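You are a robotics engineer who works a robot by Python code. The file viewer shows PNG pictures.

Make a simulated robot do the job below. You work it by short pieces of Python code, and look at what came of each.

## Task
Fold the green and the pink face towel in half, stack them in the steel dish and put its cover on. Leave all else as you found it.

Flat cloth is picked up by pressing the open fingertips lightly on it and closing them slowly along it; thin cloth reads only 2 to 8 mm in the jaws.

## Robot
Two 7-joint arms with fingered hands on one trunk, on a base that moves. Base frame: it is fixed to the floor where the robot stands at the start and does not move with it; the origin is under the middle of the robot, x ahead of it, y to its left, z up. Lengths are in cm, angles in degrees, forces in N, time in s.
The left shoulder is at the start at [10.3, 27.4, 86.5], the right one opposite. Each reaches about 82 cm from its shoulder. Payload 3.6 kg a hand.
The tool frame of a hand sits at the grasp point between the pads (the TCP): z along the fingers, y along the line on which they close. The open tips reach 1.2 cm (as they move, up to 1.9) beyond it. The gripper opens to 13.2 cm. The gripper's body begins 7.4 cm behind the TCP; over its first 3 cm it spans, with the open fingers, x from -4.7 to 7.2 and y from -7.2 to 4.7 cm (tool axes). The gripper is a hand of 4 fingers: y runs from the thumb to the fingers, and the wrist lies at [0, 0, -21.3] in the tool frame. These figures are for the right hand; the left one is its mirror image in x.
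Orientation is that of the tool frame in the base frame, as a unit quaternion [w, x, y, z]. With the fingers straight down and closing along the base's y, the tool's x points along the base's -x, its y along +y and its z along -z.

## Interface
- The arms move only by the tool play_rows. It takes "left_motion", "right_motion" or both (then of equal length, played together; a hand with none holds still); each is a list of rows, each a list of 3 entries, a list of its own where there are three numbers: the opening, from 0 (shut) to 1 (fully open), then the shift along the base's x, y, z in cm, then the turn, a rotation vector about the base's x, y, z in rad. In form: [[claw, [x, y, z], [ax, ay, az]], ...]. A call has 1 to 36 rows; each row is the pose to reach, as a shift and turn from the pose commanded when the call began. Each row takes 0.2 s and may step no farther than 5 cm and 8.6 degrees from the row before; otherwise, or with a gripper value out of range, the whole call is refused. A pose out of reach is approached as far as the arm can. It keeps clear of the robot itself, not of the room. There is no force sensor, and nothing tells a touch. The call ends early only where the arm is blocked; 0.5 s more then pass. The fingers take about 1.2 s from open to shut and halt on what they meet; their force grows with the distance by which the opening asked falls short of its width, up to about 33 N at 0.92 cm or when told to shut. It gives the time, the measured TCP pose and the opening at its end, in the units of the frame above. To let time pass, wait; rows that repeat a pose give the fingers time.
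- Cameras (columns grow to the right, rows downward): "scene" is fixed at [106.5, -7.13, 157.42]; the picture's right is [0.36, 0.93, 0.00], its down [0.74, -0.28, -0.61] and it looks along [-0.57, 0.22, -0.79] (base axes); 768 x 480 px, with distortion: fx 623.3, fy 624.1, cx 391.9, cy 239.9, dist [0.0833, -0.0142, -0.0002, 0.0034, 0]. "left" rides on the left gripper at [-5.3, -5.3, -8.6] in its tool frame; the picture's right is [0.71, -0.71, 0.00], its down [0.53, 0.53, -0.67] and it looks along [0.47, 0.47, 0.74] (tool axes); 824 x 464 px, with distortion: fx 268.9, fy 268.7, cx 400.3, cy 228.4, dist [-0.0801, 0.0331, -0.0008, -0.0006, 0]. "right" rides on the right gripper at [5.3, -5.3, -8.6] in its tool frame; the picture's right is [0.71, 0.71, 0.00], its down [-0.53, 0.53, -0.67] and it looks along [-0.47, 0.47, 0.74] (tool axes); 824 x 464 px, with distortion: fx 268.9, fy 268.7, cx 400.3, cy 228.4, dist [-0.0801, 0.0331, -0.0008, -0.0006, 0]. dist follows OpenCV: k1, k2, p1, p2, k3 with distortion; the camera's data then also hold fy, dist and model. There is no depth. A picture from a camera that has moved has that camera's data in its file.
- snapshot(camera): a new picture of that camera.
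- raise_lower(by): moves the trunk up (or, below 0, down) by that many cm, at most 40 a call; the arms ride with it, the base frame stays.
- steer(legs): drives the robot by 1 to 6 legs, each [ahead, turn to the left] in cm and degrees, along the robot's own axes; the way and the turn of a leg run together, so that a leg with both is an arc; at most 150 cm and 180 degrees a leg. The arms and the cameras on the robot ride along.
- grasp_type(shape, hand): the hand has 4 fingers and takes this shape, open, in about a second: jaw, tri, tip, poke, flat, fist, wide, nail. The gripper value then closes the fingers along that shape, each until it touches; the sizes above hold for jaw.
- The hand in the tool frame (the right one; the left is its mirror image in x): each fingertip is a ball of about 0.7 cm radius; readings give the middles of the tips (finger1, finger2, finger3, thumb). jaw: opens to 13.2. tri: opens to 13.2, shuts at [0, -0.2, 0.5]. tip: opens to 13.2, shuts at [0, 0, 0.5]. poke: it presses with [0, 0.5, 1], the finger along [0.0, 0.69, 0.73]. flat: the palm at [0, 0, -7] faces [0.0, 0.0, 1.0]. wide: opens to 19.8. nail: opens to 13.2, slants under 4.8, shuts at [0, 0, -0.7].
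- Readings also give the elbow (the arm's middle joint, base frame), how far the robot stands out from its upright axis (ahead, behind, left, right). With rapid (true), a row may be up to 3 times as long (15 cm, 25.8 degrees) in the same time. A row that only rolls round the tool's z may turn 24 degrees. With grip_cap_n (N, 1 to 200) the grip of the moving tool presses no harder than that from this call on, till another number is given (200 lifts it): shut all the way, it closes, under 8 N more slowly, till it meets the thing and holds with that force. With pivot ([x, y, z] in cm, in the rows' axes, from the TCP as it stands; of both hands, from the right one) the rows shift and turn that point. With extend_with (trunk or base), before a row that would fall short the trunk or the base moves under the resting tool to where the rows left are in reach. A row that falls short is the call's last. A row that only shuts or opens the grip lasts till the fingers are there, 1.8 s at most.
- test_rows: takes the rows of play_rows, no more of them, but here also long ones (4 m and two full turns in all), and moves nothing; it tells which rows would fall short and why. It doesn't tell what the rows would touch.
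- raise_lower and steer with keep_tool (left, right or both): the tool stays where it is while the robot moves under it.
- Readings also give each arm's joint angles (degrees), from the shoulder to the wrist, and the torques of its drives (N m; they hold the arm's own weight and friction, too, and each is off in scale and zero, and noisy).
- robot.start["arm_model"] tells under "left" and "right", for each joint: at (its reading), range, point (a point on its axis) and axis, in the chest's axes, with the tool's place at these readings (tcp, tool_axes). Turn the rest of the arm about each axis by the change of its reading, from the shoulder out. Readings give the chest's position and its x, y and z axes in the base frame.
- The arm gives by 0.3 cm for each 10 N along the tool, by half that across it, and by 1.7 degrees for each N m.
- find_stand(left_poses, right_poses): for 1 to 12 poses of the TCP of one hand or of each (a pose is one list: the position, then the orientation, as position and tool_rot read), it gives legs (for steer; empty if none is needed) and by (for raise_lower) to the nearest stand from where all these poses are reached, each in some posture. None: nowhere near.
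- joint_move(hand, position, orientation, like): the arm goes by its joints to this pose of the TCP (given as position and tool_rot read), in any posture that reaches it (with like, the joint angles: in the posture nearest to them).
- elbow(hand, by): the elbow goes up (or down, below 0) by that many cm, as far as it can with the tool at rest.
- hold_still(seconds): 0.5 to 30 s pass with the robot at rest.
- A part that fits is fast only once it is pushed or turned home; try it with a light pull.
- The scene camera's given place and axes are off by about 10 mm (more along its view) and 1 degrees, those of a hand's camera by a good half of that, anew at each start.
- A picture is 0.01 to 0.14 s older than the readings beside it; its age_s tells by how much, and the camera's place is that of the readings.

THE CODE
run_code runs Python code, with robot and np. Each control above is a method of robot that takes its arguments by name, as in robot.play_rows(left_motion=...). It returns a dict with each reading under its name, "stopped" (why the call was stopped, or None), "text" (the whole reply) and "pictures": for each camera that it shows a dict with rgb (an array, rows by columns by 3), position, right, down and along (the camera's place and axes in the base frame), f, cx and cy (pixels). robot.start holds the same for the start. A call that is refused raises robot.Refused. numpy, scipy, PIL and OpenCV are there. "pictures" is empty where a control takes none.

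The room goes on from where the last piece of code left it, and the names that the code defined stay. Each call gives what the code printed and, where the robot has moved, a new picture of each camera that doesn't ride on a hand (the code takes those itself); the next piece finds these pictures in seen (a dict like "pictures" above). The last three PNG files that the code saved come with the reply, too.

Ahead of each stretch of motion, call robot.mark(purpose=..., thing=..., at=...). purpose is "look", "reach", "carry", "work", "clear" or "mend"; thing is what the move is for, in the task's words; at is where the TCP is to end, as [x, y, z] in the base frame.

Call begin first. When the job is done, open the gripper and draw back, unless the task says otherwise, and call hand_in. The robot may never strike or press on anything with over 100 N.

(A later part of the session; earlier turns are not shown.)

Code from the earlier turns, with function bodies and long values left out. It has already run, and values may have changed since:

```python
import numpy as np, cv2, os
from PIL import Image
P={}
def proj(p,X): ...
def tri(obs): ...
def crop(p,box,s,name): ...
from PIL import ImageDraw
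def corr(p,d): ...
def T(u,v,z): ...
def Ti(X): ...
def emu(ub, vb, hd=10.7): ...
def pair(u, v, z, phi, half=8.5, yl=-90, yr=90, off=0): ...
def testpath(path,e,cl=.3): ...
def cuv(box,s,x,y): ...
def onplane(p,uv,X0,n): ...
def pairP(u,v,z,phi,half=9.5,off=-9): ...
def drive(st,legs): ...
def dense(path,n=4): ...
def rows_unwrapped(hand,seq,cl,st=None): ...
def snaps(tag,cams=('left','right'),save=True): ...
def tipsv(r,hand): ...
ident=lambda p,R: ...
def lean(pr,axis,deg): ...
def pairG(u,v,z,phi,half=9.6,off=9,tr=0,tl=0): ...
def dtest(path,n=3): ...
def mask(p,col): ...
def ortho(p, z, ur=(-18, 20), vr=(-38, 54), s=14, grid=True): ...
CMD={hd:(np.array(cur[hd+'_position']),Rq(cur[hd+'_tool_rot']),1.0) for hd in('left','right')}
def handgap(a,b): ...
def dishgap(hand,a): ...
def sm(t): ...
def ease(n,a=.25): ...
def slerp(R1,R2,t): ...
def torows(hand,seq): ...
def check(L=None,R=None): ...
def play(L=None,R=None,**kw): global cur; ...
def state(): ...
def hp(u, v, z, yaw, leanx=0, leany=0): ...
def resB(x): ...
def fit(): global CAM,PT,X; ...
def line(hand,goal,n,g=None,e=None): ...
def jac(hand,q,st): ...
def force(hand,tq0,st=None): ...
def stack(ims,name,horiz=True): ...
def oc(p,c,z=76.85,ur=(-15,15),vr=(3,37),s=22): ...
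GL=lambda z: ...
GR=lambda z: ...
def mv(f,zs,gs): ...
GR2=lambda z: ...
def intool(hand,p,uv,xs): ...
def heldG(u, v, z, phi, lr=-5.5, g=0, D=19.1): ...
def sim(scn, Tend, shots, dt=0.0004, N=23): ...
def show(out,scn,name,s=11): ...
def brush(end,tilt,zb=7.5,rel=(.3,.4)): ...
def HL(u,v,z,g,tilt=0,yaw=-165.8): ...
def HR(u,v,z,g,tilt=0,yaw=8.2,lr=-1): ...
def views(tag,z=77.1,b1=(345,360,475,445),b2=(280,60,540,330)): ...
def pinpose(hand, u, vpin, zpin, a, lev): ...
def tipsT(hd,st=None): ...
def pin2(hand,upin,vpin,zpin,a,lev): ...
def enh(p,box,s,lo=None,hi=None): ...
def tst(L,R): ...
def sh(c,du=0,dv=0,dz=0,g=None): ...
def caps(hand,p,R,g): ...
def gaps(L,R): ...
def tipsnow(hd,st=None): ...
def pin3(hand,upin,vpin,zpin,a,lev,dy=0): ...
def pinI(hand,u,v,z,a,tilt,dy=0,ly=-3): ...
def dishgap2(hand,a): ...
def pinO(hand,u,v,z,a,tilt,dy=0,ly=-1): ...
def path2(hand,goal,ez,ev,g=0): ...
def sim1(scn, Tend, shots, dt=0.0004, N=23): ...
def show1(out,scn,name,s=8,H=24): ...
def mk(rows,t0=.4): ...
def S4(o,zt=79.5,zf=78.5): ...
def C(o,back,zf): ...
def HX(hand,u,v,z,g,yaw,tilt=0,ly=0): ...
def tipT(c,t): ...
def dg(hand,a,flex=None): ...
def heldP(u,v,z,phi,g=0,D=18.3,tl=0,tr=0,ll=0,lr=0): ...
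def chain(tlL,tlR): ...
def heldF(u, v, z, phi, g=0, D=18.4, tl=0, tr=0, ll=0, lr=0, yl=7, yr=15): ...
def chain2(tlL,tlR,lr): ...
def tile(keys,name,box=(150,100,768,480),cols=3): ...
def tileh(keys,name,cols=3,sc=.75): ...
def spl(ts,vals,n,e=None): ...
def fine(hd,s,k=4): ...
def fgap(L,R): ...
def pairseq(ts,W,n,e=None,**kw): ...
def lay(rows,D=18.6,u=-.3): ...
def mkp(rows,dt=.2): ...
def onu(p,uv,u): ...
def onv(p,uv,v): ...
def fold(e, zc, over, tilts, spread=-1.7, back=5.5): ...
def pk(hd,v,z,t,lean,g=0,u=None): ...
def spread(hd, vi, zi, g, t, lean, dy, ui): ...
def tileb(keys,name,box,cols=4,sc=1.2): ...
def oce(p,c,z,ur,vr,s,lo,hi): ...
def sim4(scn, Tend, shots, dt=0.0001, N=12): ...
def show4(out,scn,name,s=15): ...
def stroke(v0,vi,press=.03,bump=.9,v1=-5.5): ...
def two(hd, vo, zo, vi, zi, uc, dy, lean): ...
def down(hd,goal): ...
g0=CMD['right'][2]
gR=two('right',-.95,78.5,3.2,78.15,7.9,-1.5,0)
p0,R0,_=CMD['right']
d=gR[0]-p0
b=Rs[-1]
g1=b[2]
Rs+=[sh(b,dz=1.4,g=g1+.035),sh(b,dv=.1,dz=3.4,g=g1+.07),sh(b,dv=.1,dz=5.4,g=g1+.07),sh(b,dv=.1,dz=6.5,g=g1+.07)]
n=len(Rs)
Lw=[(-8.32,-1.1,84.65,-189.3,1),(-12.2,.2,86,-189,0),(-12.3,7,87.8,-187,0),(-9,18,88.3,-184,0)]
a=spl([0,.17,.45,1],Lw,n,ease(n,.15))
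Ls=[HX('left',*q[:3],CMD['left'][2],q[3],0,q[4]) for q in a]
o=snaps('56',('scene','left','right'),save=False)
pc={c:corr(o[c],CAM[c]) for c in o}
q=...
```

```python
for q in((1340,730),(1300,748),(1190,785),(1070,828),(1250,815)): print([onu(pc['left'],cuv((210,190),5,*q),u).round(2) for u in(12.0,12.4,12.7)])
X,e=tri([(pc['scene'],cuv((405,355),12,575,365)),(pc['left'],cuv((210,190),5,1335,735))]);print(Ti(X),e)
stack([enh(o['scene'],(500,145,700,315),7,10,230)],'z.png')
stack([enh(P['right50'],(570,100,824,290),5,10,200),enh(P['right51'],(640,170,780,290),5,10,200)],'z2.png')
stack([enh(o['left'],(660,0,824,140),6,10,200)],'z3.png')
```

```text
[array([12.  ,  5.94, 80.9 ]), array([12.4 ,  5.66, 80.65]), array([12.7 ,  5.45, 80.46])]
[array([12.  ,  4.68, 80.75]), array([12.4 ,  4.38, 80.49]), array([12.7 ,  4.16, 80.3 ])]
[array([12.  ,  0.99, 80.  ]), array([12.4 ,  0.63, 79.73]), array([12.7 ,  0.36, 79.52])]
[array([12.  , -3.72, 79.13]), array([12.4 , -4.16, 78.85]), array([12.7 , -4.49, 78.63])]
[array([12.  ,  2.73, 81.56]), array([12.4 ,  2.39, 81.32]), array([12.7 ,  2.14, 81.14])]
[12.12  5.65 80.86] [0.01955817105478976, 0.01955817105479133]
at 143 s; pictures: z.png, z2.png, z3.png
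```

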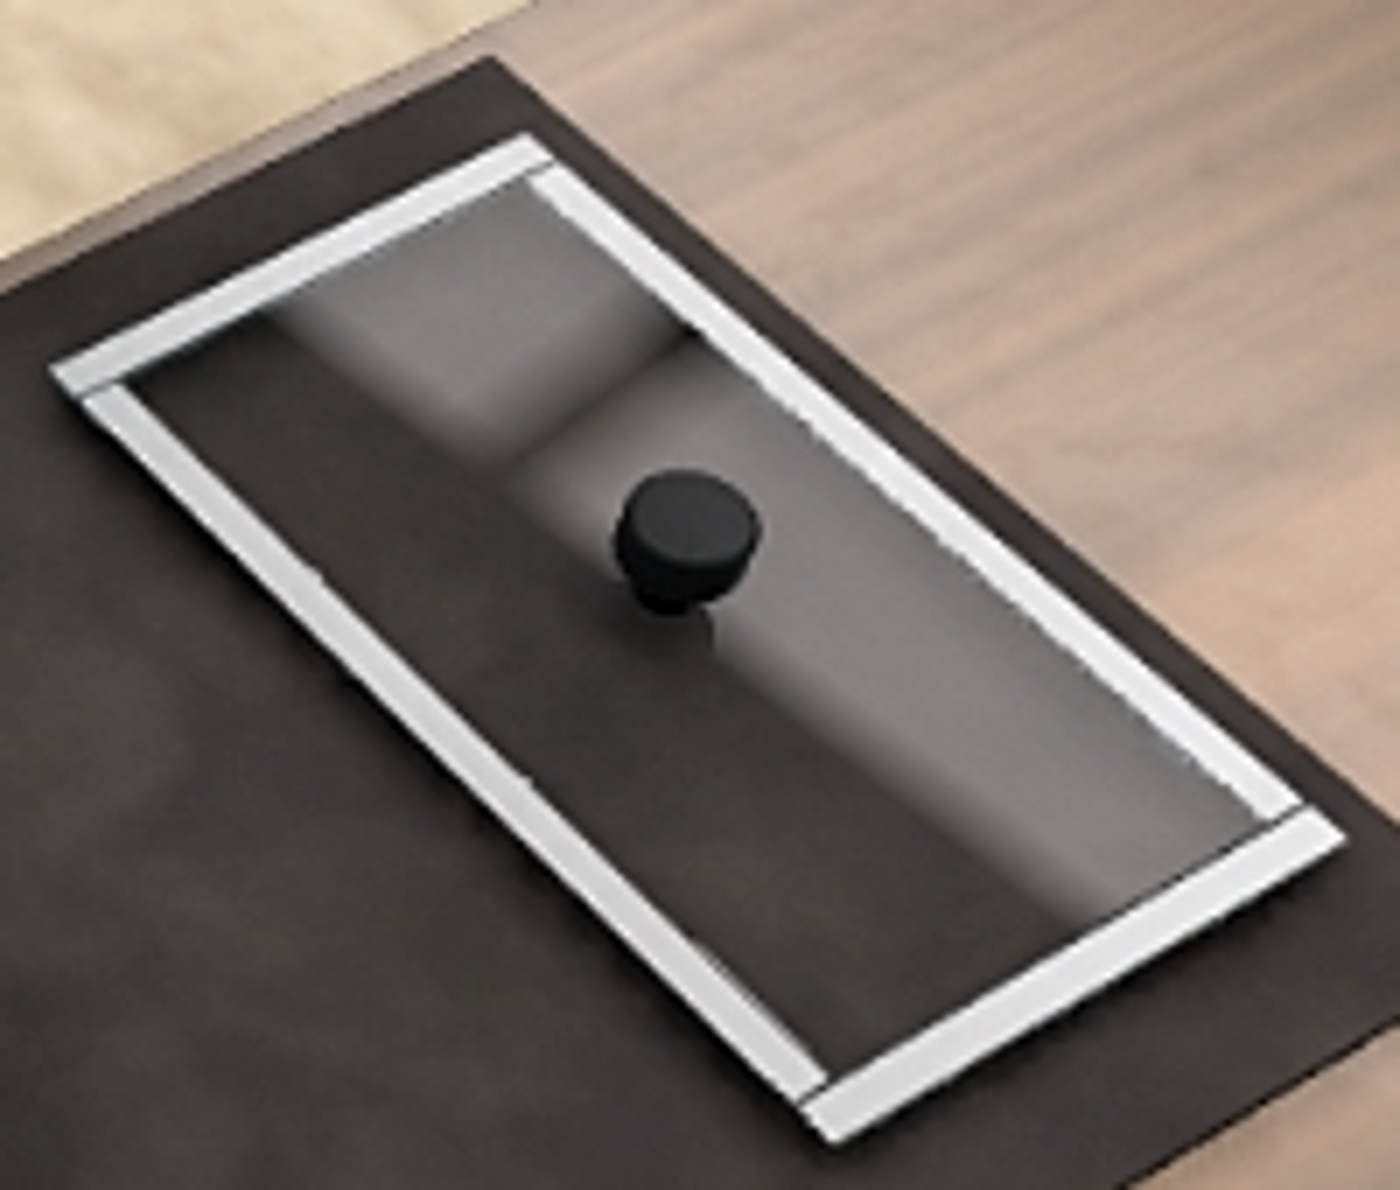

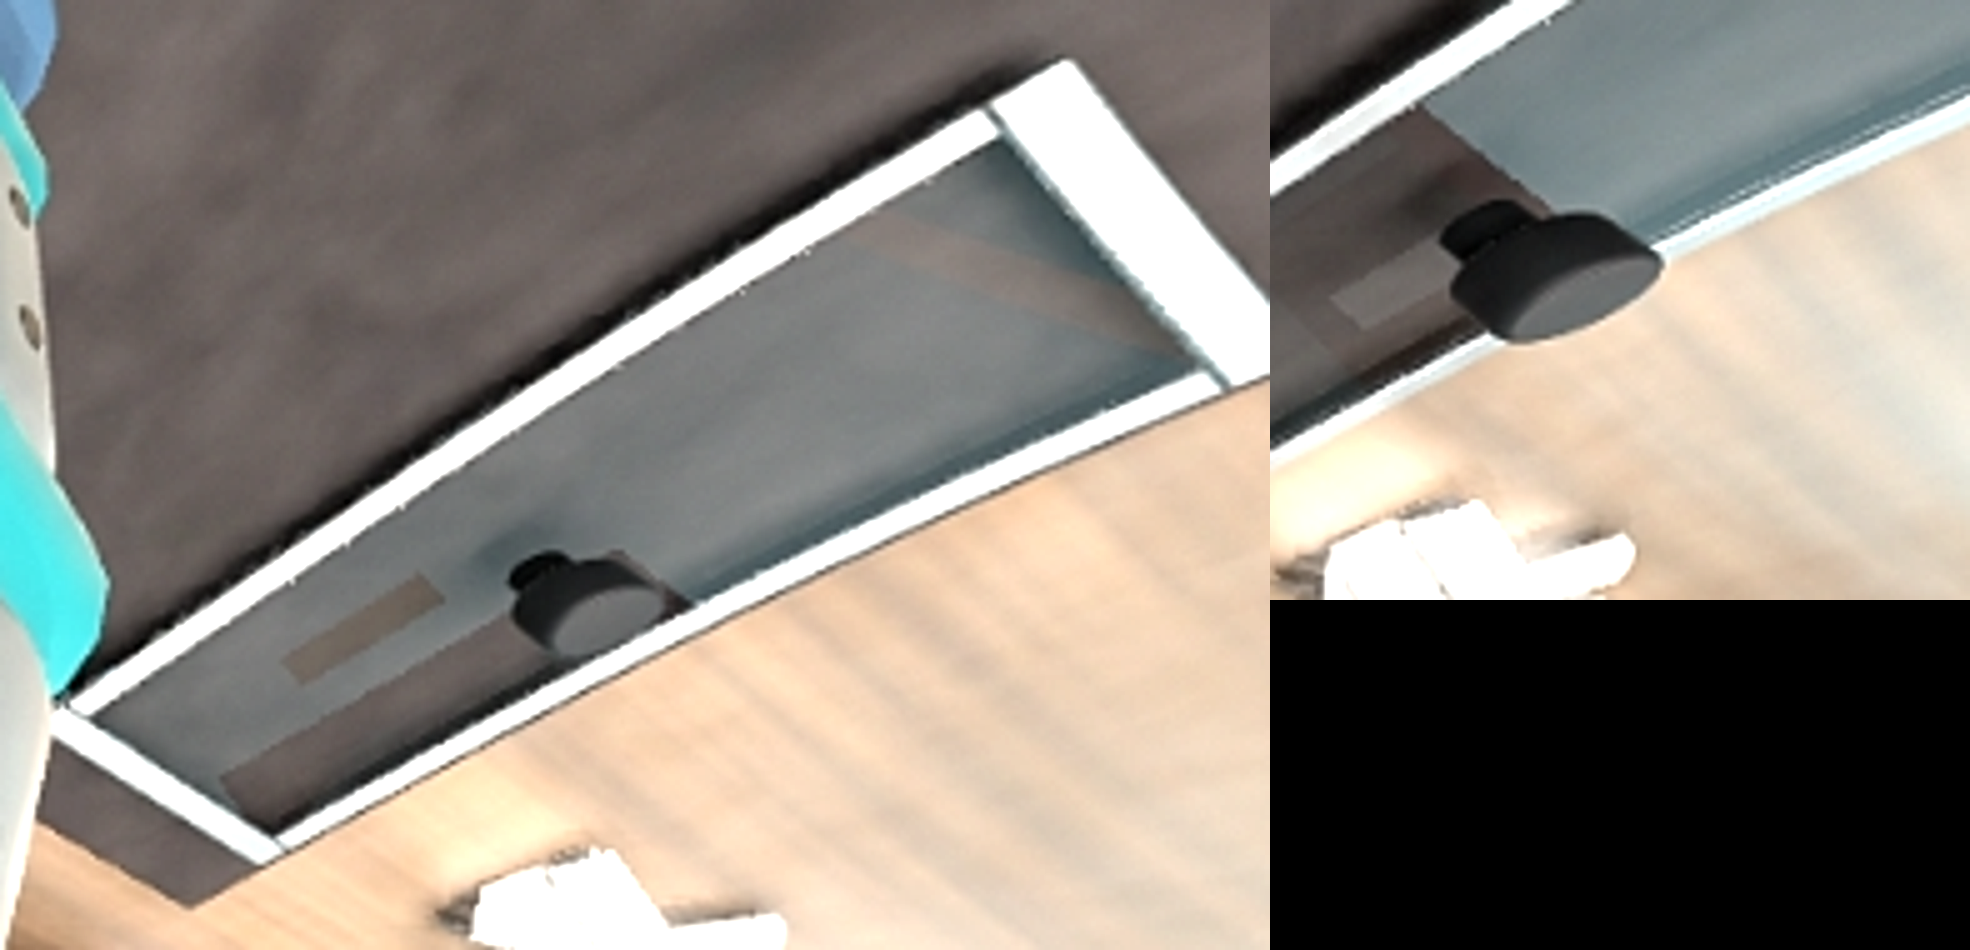

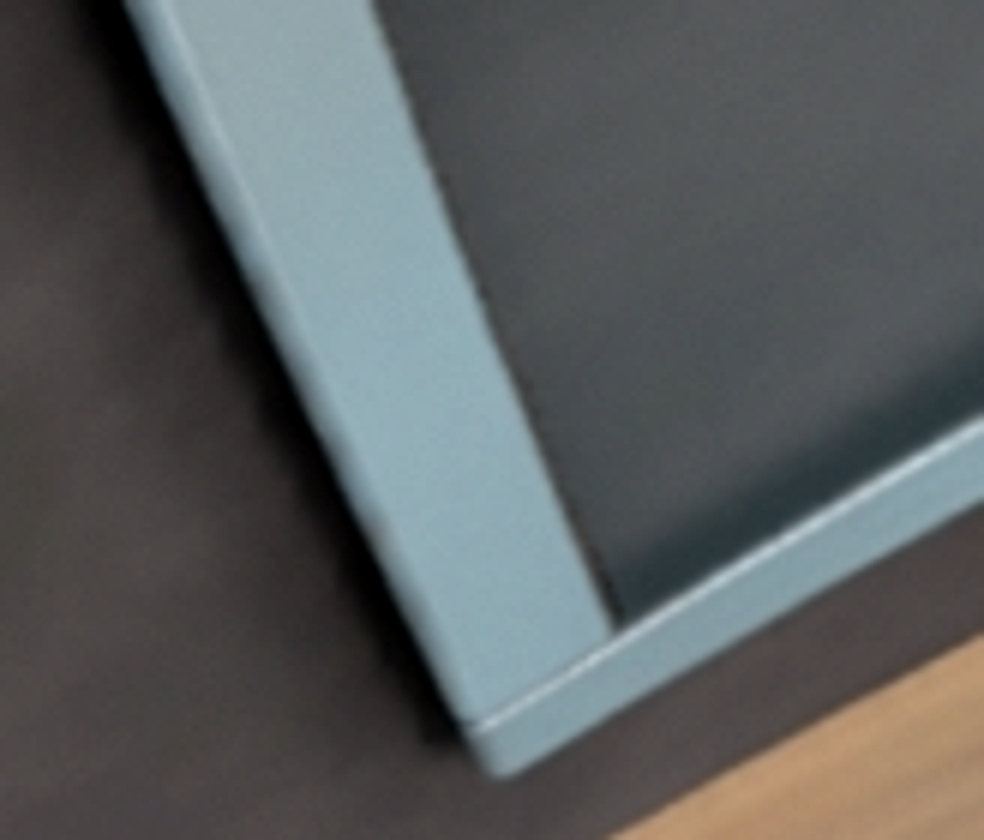

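```python
def campose(hd,c,ref):
    # the camera for tool pose c, from a picture taken at the present pose
    p0,R0=tipsT(hd);D=c[1]*R0.inv();q=dict(ref);q['position']=c[0]+D.apply(np.array(ref['position'])-p0)
    for k in('right','down','along'): q[k]=D.apply(np.array(ref[k]))
    return q
rim=np.concatenate([np.linspace(T(a,b,81.33),T(c,d,81.33),20) for a,b,c,d in((-12.9,-7.5,12.9,-7.5),(12.9,-7.5,12.9,7.4),(12.9,7.4,-12.9,7.4),(-12.9,7.4,-12.9,-7.5))])
ims=[]
for cand in((0,-24,90,-15),(4,-24,90,-15),(0,-24,90,20),(-4,-24,90,-40),(4,-25,92,-45),(0,-24,90,45)):
    q=campose('right',HX('right',*cand[:3],.56,cand[3]),pc['right']);im=Image.fromarray(o['right']['rgb']);d=ImageDraw.Draw(im)
    d.line([tuple(x) for x in proj(q,rim)],fill='yellow',width=3);d.text((5,5),str(cand),fill='red');ims.append(im.resize((618,348)))
S=Image.new('RGB',(618*3,348*2))
for i,im in enumerate(ims): S.paste(im,(i%3*618,i//3*348))
S.save('z.png')
```

```text
at 143 s; pictures: z.png
```

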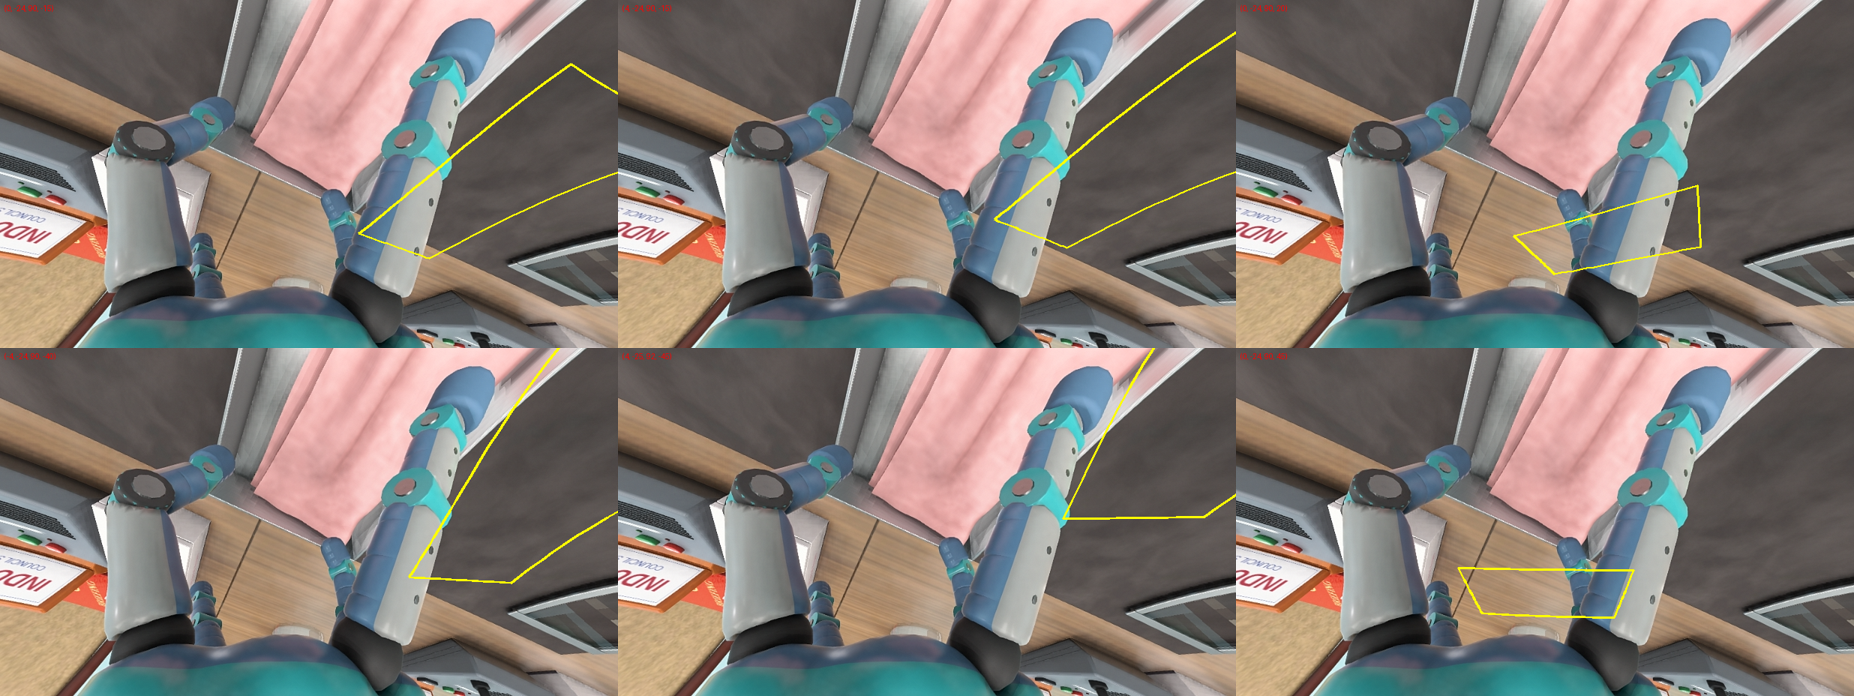

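```python
robot.mark(purpose='reach',thing='cover',at=list(map(float,T(.6,42.4,79.6))))
cur=robot.grasp_type(shape='jaw',hand='left');CMD['left']=(CMD['left'][0],CMD['left'][1],1.0);state()
n=10;e=ease(n)
a=spl([0,.6,1],[(-9,18,88.3,-184),(-2.8,34,88,-181.5),(.7,42.5,85,-180)],n,e)
Ls=[HX('left',*q[:3],1-.5*min(1,(i+1)/6),q[3]) for i,q in enumerate(a)]
Rs=line('right',HX('right',0,-24,90,0,-12),n,e=e)
Rs=[sh(c,dz=1.2*np.sin(np.pi*t)) for c,t in zip(Rs,e)]
check(Ls,Rs)
play(Ls,Rs)
o=snaps('57',('scene','left','right'),save=False)
stack([Image.fromarray(o['left']['rgb']),Image.fromarray(o['right']['rgb'])],'hands.png',False)
crop(o['scene'],(270,230,490,470),5,'z.png')
```

```text
left [-9.27 17.89 88.41] err [-0.24 -0.16  0.11] [-0.   -0.02 -0.04] gap 13.16 
  tips [[-7.4, -0.04, 0.58], [-0.08, 7.13, 0.57], [7.42, 0.0, 0.5], [-0.01, -7.16, 0.58]] 
  tq [9.76, 0.23, 4.09, -2.38, 0.01, -0.08, 0.08] q [128.1, 71.6, -78.2, 123.6, 125.0, -95.5, -17.8]
right [ 8.08 -1.23 85.69] err [ 0.2  -0.07  0.29] [-0.17 -0.07 -0.22] gap 7.45 
  tips [[9.22, 0.07, -0.61], [-0.02, 4.41, 0.51], [-9.62, 0.05, -0.93], [-0.06, -4.43, 0.61]] 
  tq [14.15, 5.6, 4.06, -1.01, 0.04, -0.09, -0.03] q [123.0, 17.6, -76.4, 52.9, 103.6, -106.4, -8.6]
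left step 3.63 0.5 dish gap [7.1 9.  9.  9.  9.  9.  9.  9.  9.  9. ]
right step 3.1 0.7 dish gap [3.8 4.5 5.9 5.3 5.8 7.1 9.  9.  9.  9. ]
hand gap [12.2 16.  20.5 25.6 31.  36.5 42.1 47.6 51.7 53.7]
every row is in reach
t 146.6 stopped None
left [ 0.49 42.5  85.21] err [-0.21 -0.04  0.21] [-0.32  0.28 -0.12] gap 6.57 
  tips [[-3.89, 0.0, 0.43], [-0.02, 3.93, 0.51], [3.98, -0.09, 0.55], [-0.06, -3.89, 0.42]] 
  tq [8.66, 1.22, 5.54, -1.21, -0.09, -0.03, 0.12] q [111.5, 96.1, -82.7, 102.2, 107.2, -100.7, -63.6]
right [  0.03 -23.99  90.25] err [0.02 0.01 0.25] [ 0.08 -0.08 -0.29] gap 7.48 
  tips [[9.22, 0.07, -0.61], [-0.02, 4.41, 0.51], [-9.62, 0.05, -0.93], [-0.06, -4.43, 0.61]] 
  tq [10.51, 2.16, 4.79, -1.62, 0.03, -0.04, 0.01] q [121.1, 67.0, -75.4, 102.8, 115.7, -103.9, -9.3]
at 147 s; pictures: scene, hands.png, z.png
```

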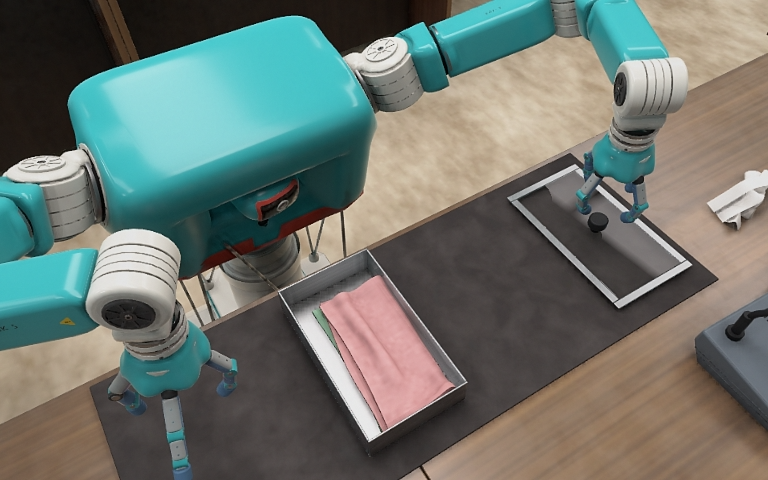

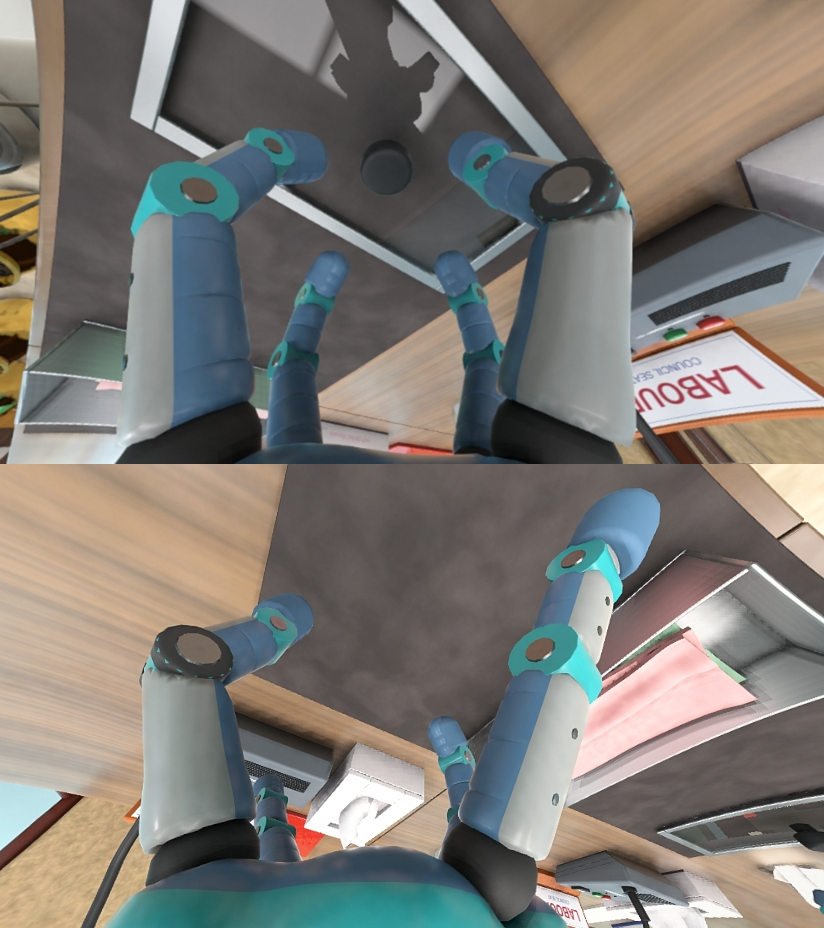

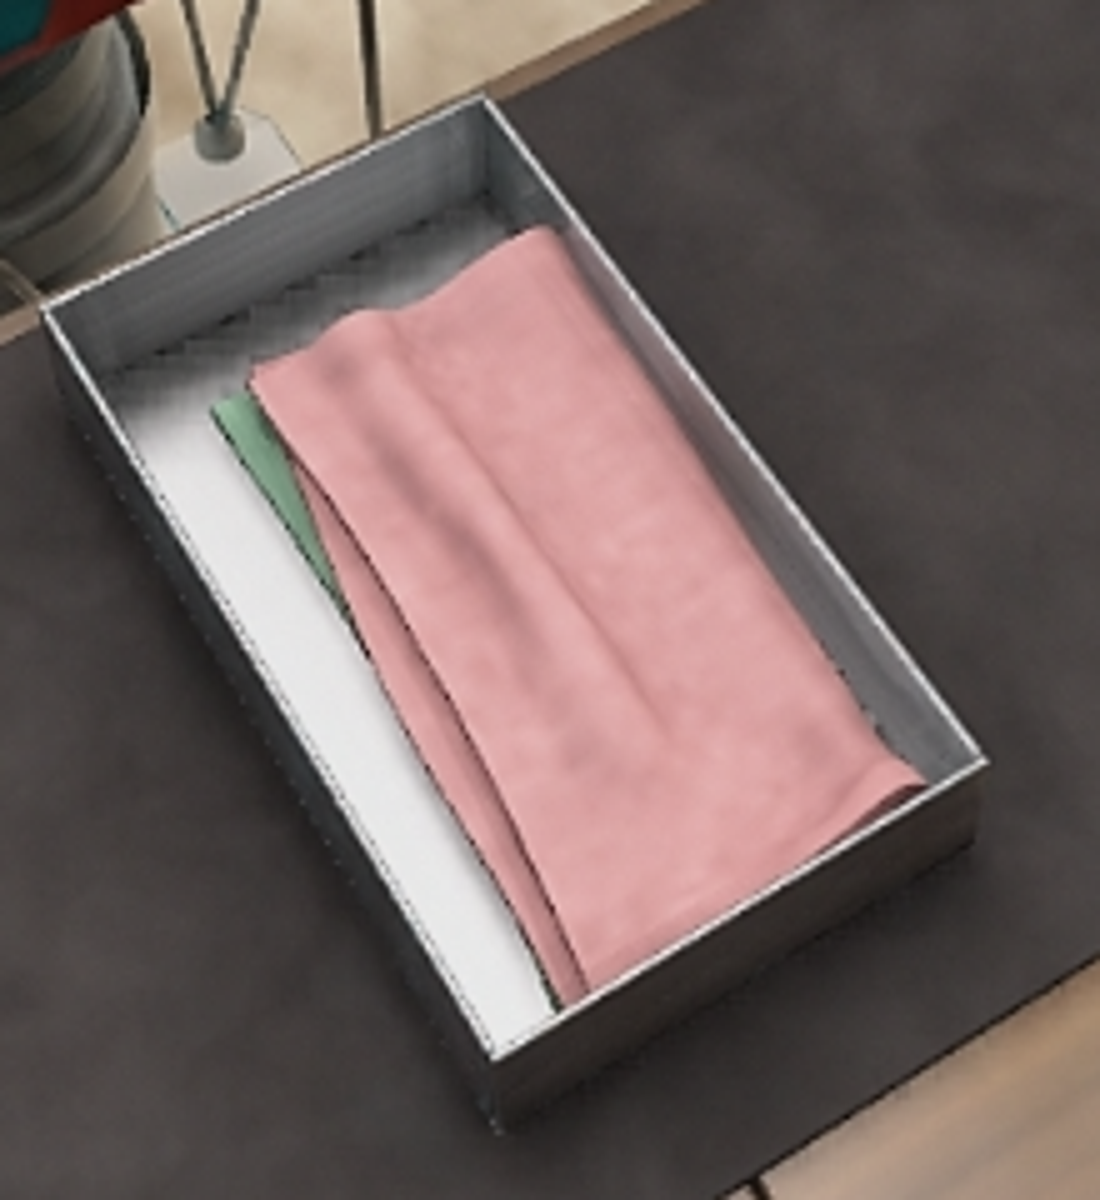

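```python
pc={c:corr(o[c],CAM[c]) for c in o}
stack([enh(o['left'],(345,125,430,210),10,10,130),enh(o['right'],(640,130,790,280),6,40,245)],'z.png')
stack([oc(o['left'],'left',77.2,(-15,16),(32,53),28),oc(o['scene'],'scene',77.2,(-15,16),(32,53),28)],'top.png')
stack([enh(o['scene'],(580,203,615,240),24,10,130),enh(P['right51'],(668,200,725,248),18,10,150)],'z2.png')
```

```text
at 147 s; pictures: z.png, top.png, z2.png
```

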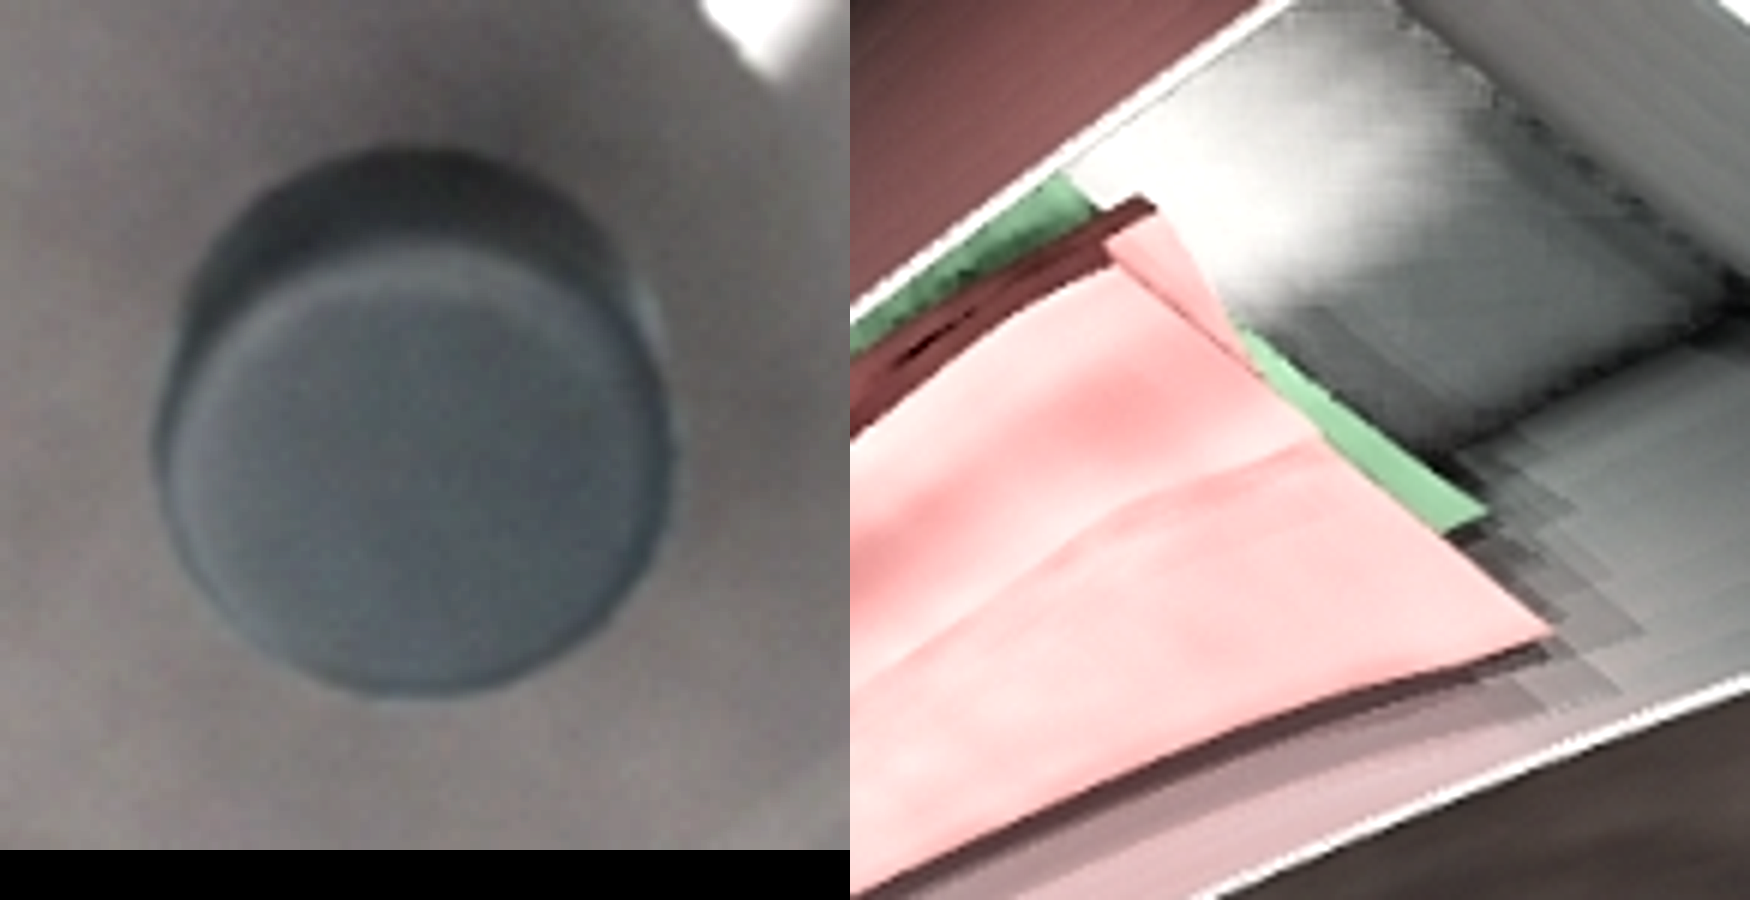

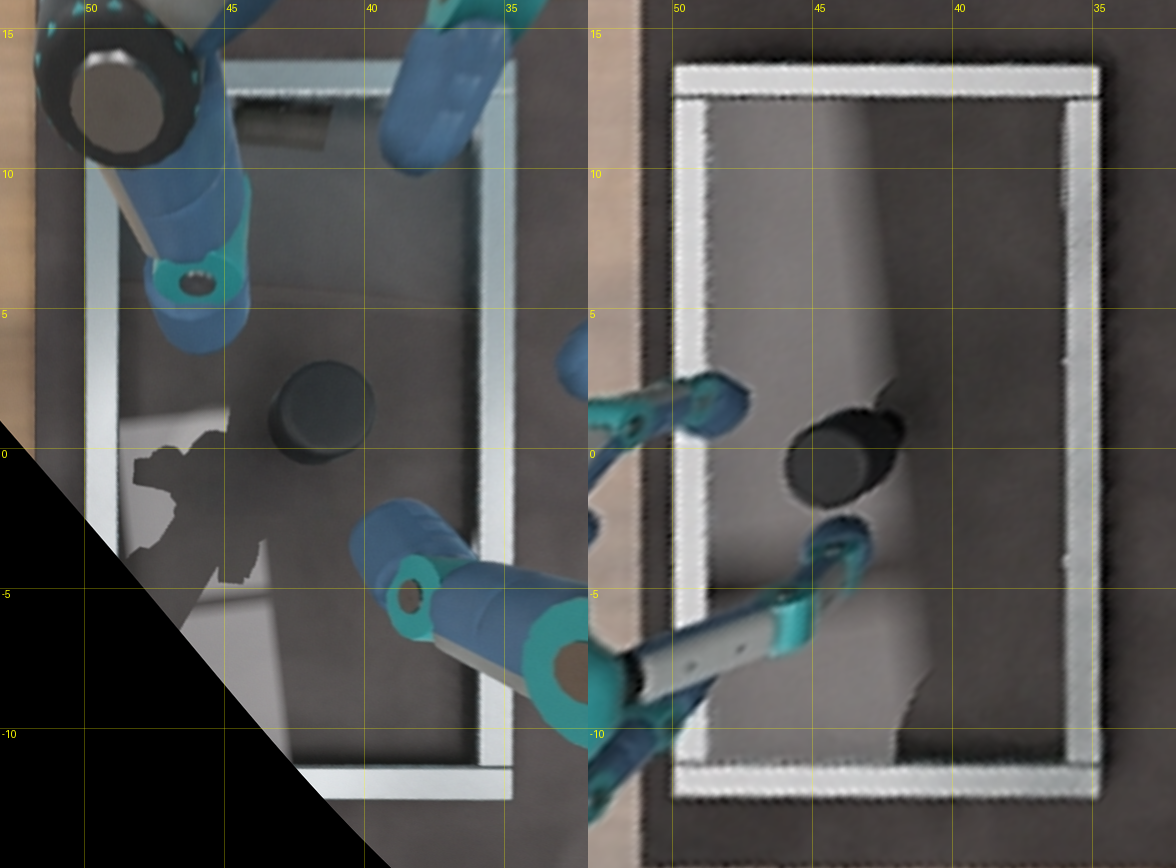

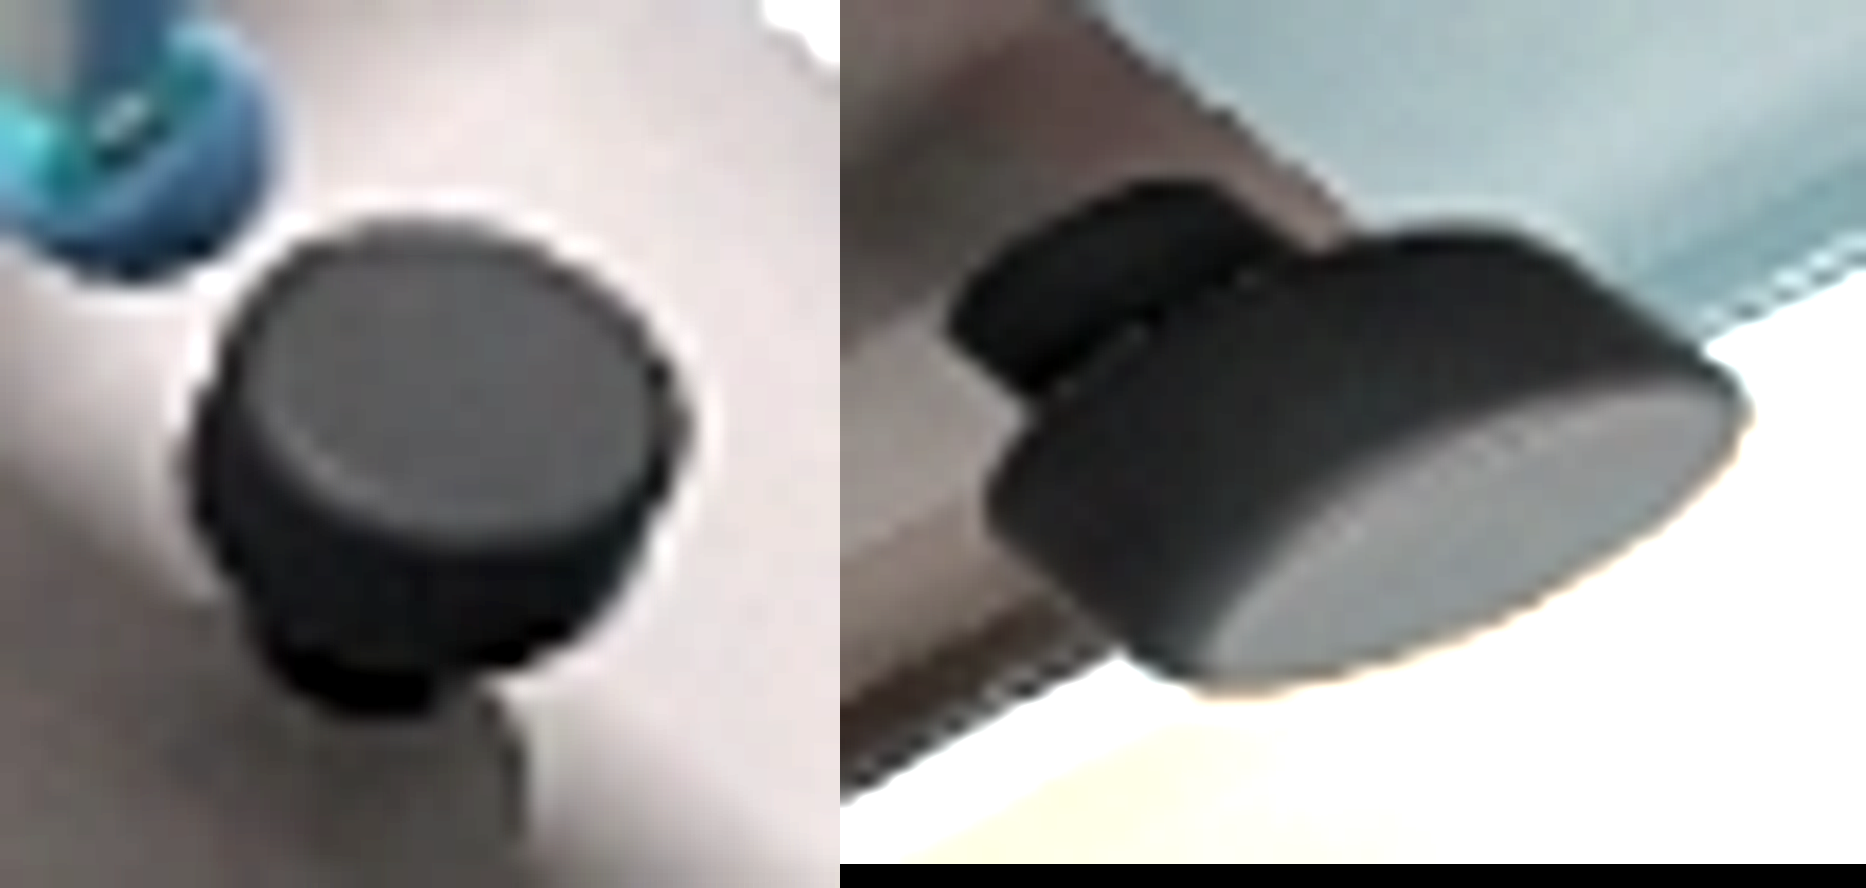

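```python
p51=corr(P['right51'],CAM['right'])
X,e=tri([(pc['left'],cuv((345,125),10,413,478)),(pc['scene'],cuv((580,203),24,448,385))]);print(Ti(X),e)
X2,e=tri([(pc['left'],cuv((345,125),10,413,478)),(pc['scene'],cuv((580,203),24,448,385)),(p51,cuv((668,200),18,630,535))]);print(Ti(X2),e)
def circ(p,c,r,z): t=np.linspace(0,2*np.pi,60);return proj(p,np.array([T(c[0]+r*np.cos(k),c[1]+r*np.sin(k),z) for k in t]))
ims=[]
for p,raw,box,s in((pc['left'],o['left'],(345,125,430,210),8),(pc['scene'],o['scene'],(580,203,615,240),18),(p51,P['right51'],(668,200,725,248),12)):
    im=enh(raw,box,s,10,140);d=ImageDraw.Draw(im)
    for r,z,col in((1.5,80.1,'yellow'),(1.5,78.7,'red'),(.8,77.1,'cyan')):
        q=(circ(p,(.6,42.35),r,z)-np.array(box[:2])+.5)*s-.5;d.line([tuple(k) for k in q],fill=col)
    ims.append(im)
stack(ims,'z.png')
```

```text
[ 0.6  42.33 79.83] [0.0030909498235758112, 0.003090949823577674]
[ 0.58 42.33 79.84] [0.010820737105517815, 0.01605023406366885, 0.02218059464860107]
at 147 s; pictures: z.png
```

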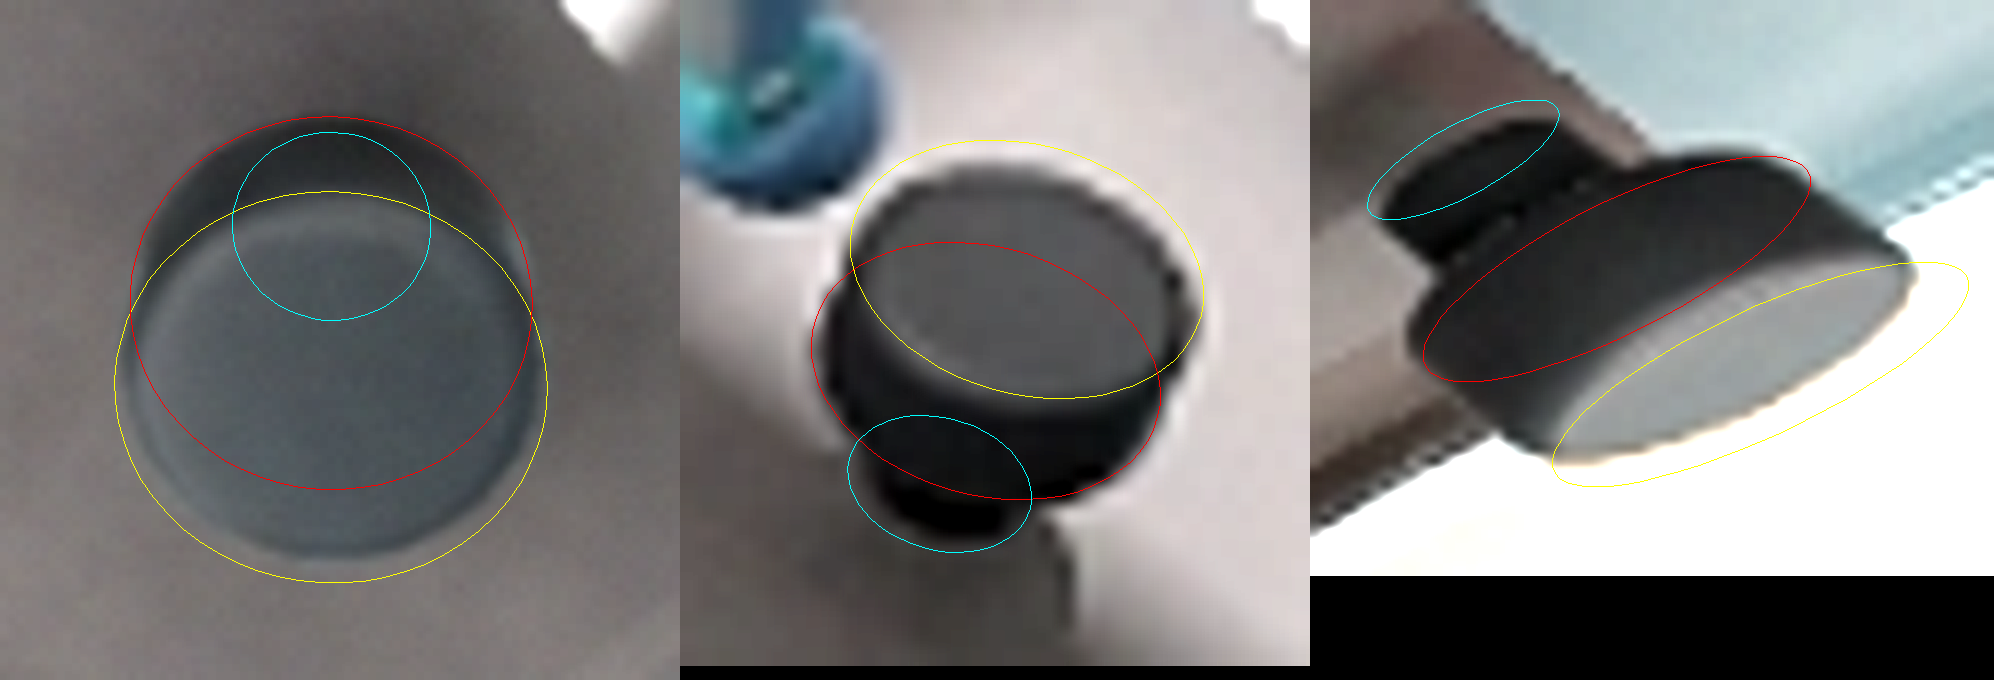

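```python
TQ={hd:np.array(cur[hd+'_joint torques']) for hd in('left','right')}
gK=HX('left',.8,42.38,79.15,.32,-180)
Ls=line('left',gK,4,e=[.25,.62,.89,1]);Ls=[(p,R_,g) for (p,R_,_),g in zip(Ls,[.42,.34,.34,.34])]+[sh(gK,g=0)]
robot.mark(purpose='reach',thing='cover',at=list(map(float,gK[0])))
play(Ls,None,grip_cap_n=25)
print(force('left',TQ['left'])[:2]);p,R_=tipsT('left');print([Ti(p+R_.apply(t)).round(2) for t in cur['left_fingertips']])
o=snaps('58',('scene','left'),save=False)
Image.fromarray(o['left']['rgb']).resize((1648,928),Image.BICUBIC).save('hands.png')
stack([oc(o['left'],'left',77.2,(-15,16),(32,53),28),oc(o['scene'],'scene',77.2,(-15,16),(32,53),28)],'top.png')
```

```text
t 149.2 stopped None
left [ 0.72 42.25 79.1 ] err [-0.06 -0.14 -0.05] [-0.32  0.28 -0.12] gap 2.78 
  tips [[-2.12, -0.03, 0.35], [0.01, 1.71, 0.49], [1.52, -0.03, 0.42], [-0.06, -1.94, 0.54]] 
  tq [8.83, 1.85, 5.88, -1.67, 0.03, -0.25, 0.01] q [107.1, 96.4, -87.9, 106.6, 104.2, -90.9, -62.0]
right [ -0.   -24.03  90.21] err [ 0.   -0.03  0.21] [-0.03 -0.07 -0.29] gap 7.48 
  tips [[9.22, 0.07, -0.61], [-0.02, 4.41, 0.51], [-9.62, 0.05, -0.93], [-0.06, -4.43, 0.61]] 
  tq [10.93, 2.27, 5.0, -2.09, 0.07, -0.05, -0.04] q [120.9, 67.1, -75.5, 103.1, 115.6, -103.8, -9.2]
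(array([ 0.82, -1.  , -1.58]), -1.1282526914803097)
[array([-1.4 , 42.48, 78.81]), array([ 0.57, 40.59, 78.49]), array([ 2.23, 42.19, 78.64]), array([ 0.81, 44.22, 78.7 ])]
at 149 s; pictures: scene, hands.png, top.png
```

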